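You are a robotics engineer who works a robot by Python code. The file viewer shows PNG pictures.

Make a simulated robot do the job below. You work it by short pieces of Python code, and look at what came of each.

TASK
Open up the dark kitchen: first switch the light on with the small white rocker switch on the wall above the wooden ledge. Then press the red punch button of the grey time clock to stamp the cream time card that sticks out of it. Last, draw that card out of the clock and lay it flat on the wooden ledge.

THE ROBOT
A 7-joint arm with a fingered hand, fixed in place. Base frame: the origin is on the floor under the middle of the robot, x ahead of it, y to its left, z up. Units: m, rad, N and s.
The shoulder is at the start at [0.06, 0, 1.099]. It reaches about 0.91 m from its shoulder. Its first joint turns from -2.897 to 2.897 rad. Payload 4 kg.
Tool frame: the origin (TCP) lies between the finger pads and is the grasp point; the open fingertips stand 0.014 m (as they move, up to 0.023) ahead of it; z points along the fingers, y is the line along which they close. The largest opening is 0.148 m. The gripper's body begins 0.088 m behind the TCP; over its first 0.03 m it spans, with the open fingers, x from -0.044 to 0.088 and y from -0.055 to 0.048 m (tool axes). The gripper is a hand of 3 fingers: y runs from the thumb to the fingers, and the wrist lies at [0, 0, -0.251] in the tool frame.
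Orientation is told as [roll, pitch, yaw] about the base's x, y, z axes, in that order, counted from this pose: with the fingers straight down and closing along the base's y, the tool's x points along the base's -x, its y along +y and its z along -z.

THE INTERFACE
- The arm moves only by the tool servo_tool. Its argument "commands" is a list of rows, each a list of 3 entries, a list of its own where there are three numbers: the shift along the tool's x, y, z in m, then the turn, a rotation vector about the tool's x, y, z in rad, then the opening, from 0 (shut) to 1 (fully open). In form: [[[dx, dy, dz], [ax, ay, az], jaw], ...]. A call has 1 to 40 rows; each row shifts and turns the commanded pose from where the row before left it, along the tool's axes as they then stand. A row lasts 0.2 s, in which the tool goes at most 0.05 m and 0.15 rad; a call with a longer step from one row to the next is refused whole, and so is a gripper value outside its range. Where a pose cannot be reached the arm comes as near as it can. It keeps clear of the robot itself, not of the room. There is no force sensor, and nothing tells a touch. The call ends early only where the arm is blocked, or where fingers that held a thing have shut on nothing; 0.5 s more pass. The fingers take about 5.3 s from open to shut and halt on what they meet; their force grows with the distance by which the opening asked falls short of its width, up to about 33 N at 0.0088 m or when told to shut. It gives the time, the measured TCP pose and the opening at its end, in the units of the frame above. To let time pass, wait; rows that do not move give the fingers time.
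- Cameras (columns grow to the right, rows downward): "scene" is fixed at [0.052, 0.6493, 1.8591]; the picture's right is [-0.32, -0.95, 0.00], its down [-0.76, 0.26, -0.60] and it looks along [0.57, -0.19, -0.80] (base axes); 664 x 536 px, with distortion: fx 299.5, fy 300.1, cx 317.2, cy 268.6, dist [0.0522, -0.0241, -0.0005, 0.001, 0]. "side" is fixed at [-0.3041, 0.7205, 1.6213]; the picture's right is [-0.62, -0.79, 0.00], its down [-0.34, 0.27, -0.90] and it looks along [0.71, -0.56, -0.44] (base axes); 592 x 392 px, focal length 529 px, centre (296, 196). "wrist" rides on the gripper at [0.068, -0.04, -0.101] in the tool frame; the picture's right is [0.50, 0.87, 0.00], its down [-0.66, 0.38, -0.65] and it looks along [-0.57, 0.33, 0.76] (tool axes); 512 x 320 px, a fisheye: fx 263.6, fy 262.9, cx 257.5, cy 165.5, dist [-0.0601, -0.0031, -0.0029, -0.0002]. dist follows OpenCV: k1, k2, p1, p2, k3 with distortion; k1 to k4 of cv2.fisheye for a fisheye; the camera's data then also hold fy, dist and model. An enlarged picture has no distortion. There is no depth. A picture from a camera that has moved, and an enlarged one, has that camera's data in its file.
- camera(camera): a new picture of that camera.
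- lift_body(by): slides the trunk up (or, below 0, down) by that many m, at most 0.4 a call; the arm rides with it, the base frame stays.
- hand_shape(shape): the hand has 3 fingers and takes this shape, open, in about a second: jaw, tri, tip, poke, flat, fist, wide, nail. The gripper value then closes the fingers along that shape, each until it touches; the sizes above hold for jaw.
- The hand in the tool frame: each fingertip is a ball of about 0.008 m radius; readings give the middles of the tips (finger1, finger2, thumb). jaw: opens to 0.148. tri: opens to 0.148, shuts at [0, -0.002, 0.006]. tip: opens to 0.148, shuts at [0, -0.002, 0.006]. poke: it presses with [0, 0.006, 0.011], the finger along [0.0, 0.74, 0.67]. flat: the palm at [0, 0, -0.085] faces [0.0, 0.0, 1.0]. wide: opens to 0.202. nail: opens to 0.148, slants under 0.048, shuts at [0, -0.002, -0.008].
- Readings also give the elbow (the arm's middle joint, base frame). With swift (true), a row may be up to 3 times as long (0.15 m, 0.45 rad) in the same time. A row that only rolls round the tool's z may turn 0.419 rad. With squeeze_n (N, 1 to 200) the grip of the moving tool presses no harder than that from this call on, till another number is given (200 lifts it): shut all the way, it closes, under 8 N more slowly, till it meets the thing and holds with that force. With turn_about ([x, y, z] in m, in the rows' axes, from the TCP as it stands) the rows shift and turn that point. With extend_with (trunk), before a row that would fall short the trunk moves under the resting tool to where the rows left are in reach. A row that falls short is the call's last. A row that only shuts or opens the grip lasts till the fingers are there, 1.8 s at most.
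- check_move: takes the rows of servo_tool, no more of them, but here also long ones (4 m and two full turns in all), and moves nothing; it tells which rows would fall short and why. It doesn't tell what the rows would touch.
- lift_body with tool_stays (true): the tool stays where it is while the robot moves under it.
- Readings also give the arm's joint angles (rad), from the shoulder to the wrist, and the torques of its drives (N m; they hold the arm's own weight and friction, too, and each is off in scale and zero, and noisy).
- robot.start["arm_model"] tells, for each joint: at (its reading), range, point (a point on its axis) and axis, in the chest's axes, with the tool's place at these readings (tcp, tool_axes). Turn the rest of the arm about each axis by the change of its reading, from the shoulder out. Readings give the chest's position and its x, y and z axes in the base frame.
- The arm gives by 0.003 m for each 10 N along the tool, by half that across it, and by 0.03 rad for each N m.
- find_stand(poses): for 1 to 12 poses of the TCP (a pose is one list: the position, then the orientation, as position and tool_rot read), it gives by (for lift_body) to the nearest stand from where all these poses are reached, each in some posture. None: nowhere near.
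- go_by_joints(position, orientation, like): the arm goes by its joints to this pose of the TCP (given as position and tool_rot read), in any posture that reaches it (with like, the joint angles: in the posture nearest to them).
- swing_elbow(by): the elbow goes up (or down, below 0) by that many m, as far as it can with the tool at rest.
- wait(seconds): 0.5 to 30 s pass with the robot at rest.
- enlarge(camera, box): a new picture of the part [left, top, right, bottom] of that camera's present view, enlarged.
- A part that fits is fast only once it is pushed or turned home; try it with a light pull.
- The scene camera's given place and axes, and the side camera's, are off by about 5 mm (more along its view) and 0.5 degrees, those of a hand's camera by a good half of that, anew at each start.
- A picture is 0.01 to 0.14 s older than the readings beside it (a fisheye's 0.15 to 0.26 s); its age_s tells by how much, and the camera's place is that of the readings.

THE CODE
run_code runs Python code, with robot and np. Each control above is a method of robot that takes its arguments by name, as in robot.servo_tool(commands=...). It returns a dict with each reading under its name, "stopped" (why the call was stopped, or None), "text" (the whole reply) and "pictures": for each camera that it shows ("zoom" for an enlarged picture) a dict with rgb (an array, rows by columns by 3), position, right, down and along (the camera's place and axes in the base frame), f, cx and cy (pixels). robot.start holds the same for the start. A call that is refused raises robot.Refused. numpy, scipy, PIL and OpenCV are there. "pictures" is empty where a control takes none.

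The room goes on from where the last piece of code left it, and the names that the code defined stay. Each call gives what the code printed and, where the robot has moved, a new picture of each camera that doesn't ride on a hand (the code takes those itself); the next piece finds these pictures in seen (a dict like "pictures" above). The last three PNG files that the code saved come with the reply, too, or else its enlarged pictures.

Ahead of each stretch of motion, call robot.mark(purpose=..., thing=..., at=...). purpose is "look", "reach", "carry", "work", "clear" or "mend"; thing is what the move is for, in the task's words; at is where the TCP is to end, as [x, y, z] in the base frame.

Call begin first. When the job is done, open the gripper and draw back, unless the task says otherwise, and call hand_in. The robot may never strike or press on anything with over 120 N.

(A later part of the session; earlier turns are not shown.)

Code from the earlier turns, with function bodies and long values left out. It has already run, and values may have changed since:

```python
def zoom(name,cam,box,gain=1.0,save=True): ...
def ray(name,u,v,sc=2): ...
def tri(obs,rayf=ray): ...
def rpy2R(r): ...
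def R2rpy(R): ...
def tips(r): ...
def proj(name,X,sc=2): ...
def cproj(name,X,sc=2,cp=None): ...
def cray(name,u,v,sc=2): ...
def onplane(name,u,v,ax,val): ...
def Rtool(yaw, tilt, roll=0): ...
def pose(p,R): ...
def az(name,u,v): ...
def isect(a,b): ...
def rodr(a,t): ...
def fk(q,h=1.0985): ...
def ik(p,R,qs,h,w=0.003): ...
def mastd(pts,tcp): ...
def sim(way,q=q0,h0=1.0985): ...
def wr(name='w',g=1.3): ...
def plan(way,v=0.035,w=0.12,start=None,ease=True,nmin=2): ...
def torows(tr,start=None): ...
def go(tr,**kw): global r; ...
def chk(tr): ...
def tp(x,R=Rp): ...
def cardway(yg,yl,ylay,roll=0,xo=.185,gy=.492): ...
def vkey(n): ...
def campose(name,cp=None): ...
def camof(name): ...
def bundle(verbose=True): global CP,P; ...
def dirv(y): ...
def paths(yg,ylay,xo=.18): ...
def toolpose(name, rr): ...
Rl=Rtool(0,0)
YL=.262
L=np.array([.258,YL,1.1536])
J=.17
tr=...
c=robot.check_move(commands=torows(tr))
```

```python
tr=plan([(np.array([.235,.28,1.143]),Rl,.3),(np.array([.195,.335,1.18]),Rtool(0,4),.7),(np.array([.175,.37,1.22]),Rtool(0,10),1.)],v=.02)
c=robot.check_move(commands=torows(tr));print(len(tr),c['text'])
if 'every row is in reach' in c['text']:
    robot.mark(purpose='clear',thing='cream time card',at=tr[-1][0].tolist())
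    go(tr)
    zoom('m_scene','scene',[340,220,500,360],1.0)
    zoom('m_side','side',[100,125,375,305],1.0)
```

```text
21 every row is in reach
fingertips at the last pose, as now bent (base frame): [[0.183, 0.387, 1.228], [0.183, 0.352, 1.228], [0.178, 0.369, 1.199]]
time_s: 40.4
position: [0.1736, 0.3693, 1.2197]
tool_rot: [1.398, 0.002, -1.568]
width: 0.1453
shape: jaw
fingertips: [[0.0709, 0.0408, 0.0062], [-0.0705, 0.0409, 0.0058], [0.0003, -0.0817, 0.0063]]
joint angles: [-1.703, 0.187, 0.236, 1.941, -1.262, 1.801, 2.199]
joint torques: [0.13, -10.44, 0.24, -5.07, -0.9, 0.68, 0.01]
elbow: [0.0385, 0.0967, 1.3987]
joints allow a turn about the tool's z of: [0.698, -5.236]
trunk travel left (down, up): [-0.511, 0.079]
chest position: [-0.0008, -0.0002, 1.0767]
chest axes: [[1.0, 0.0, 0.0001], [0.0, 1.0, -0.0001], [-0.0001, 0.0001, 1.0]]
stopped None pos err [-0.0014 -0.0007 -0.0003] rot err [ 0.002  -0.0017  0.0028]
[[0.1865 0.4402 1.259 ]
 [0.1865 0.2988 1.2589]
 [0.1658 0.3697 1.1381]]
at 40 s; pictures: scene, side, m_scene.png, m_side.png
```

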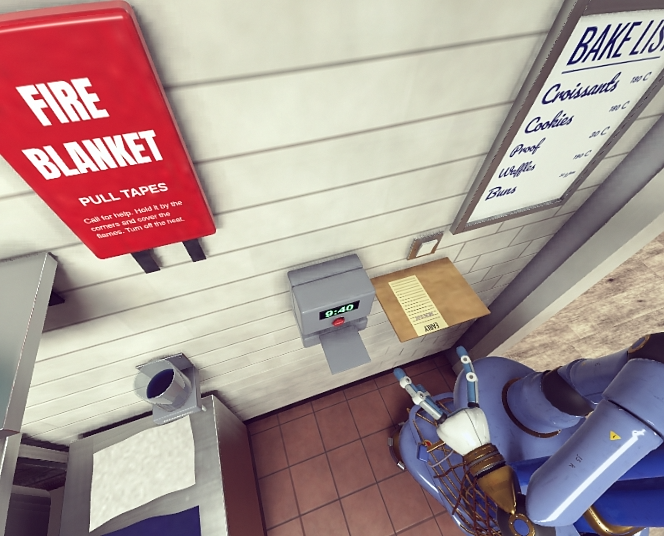

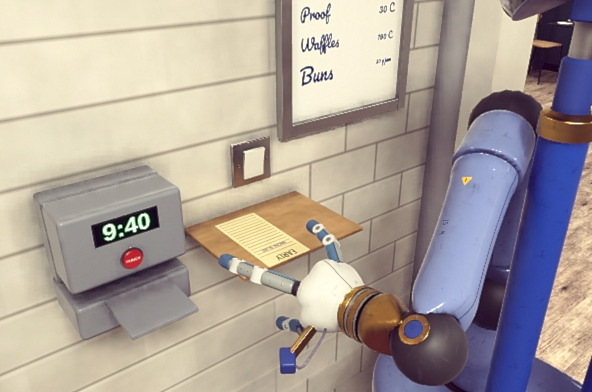

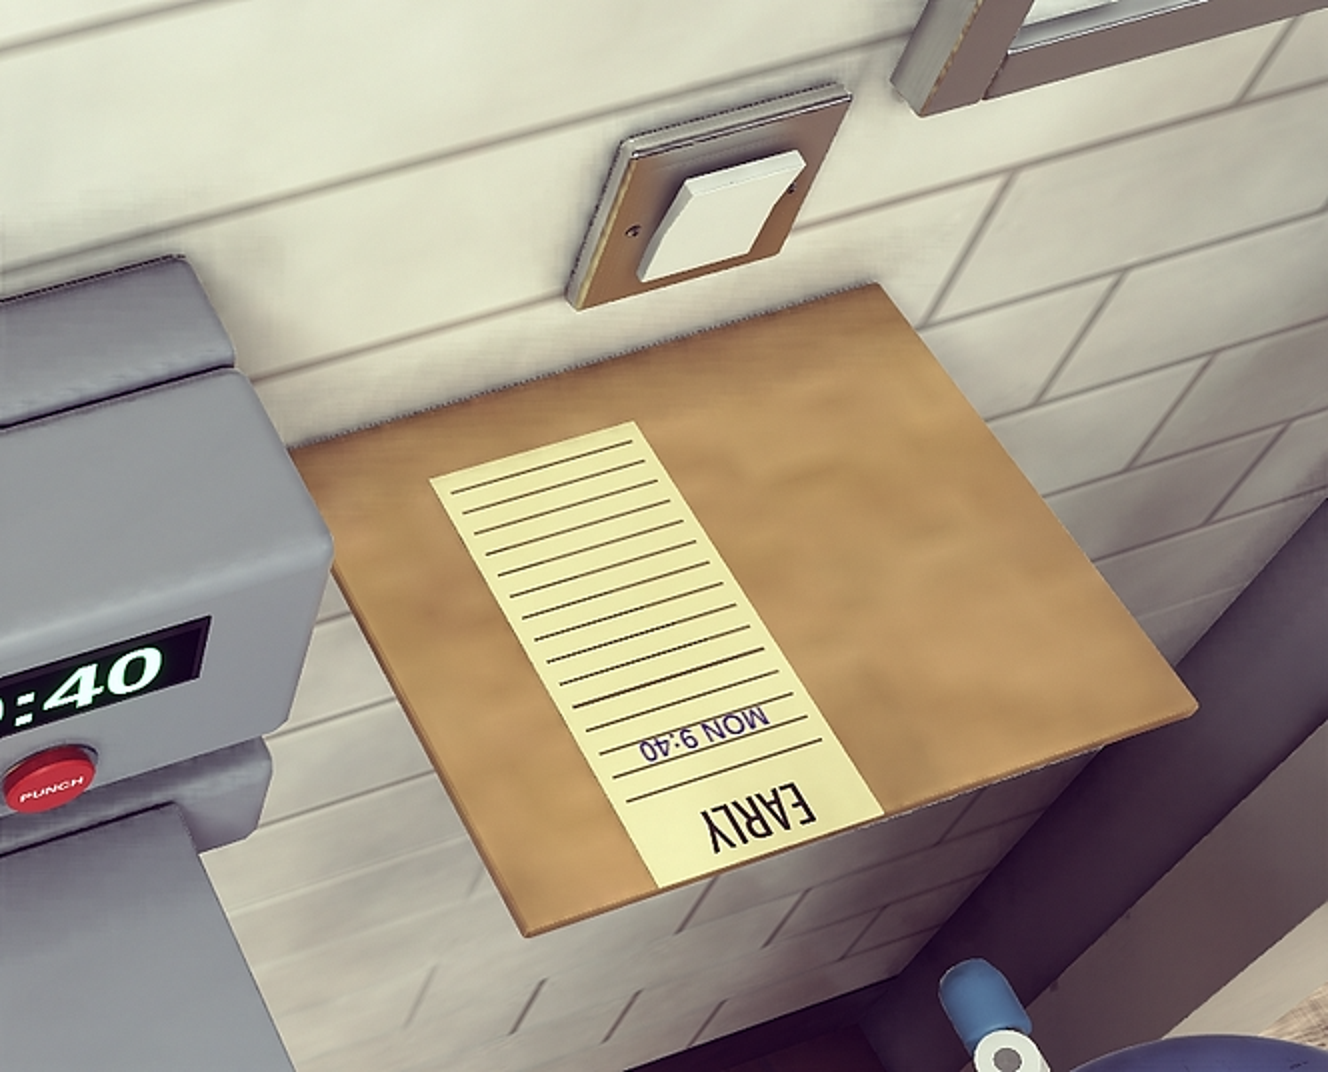

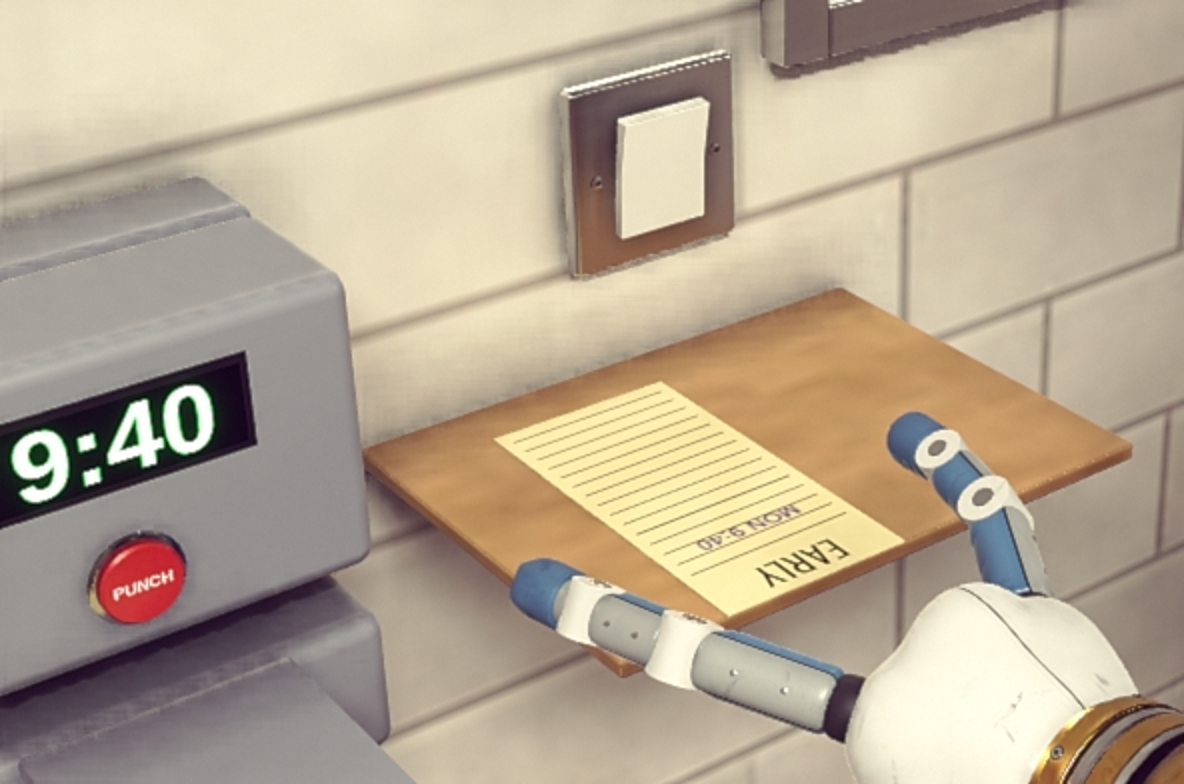

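Request:
hand_in()

```text
Handed in.
```

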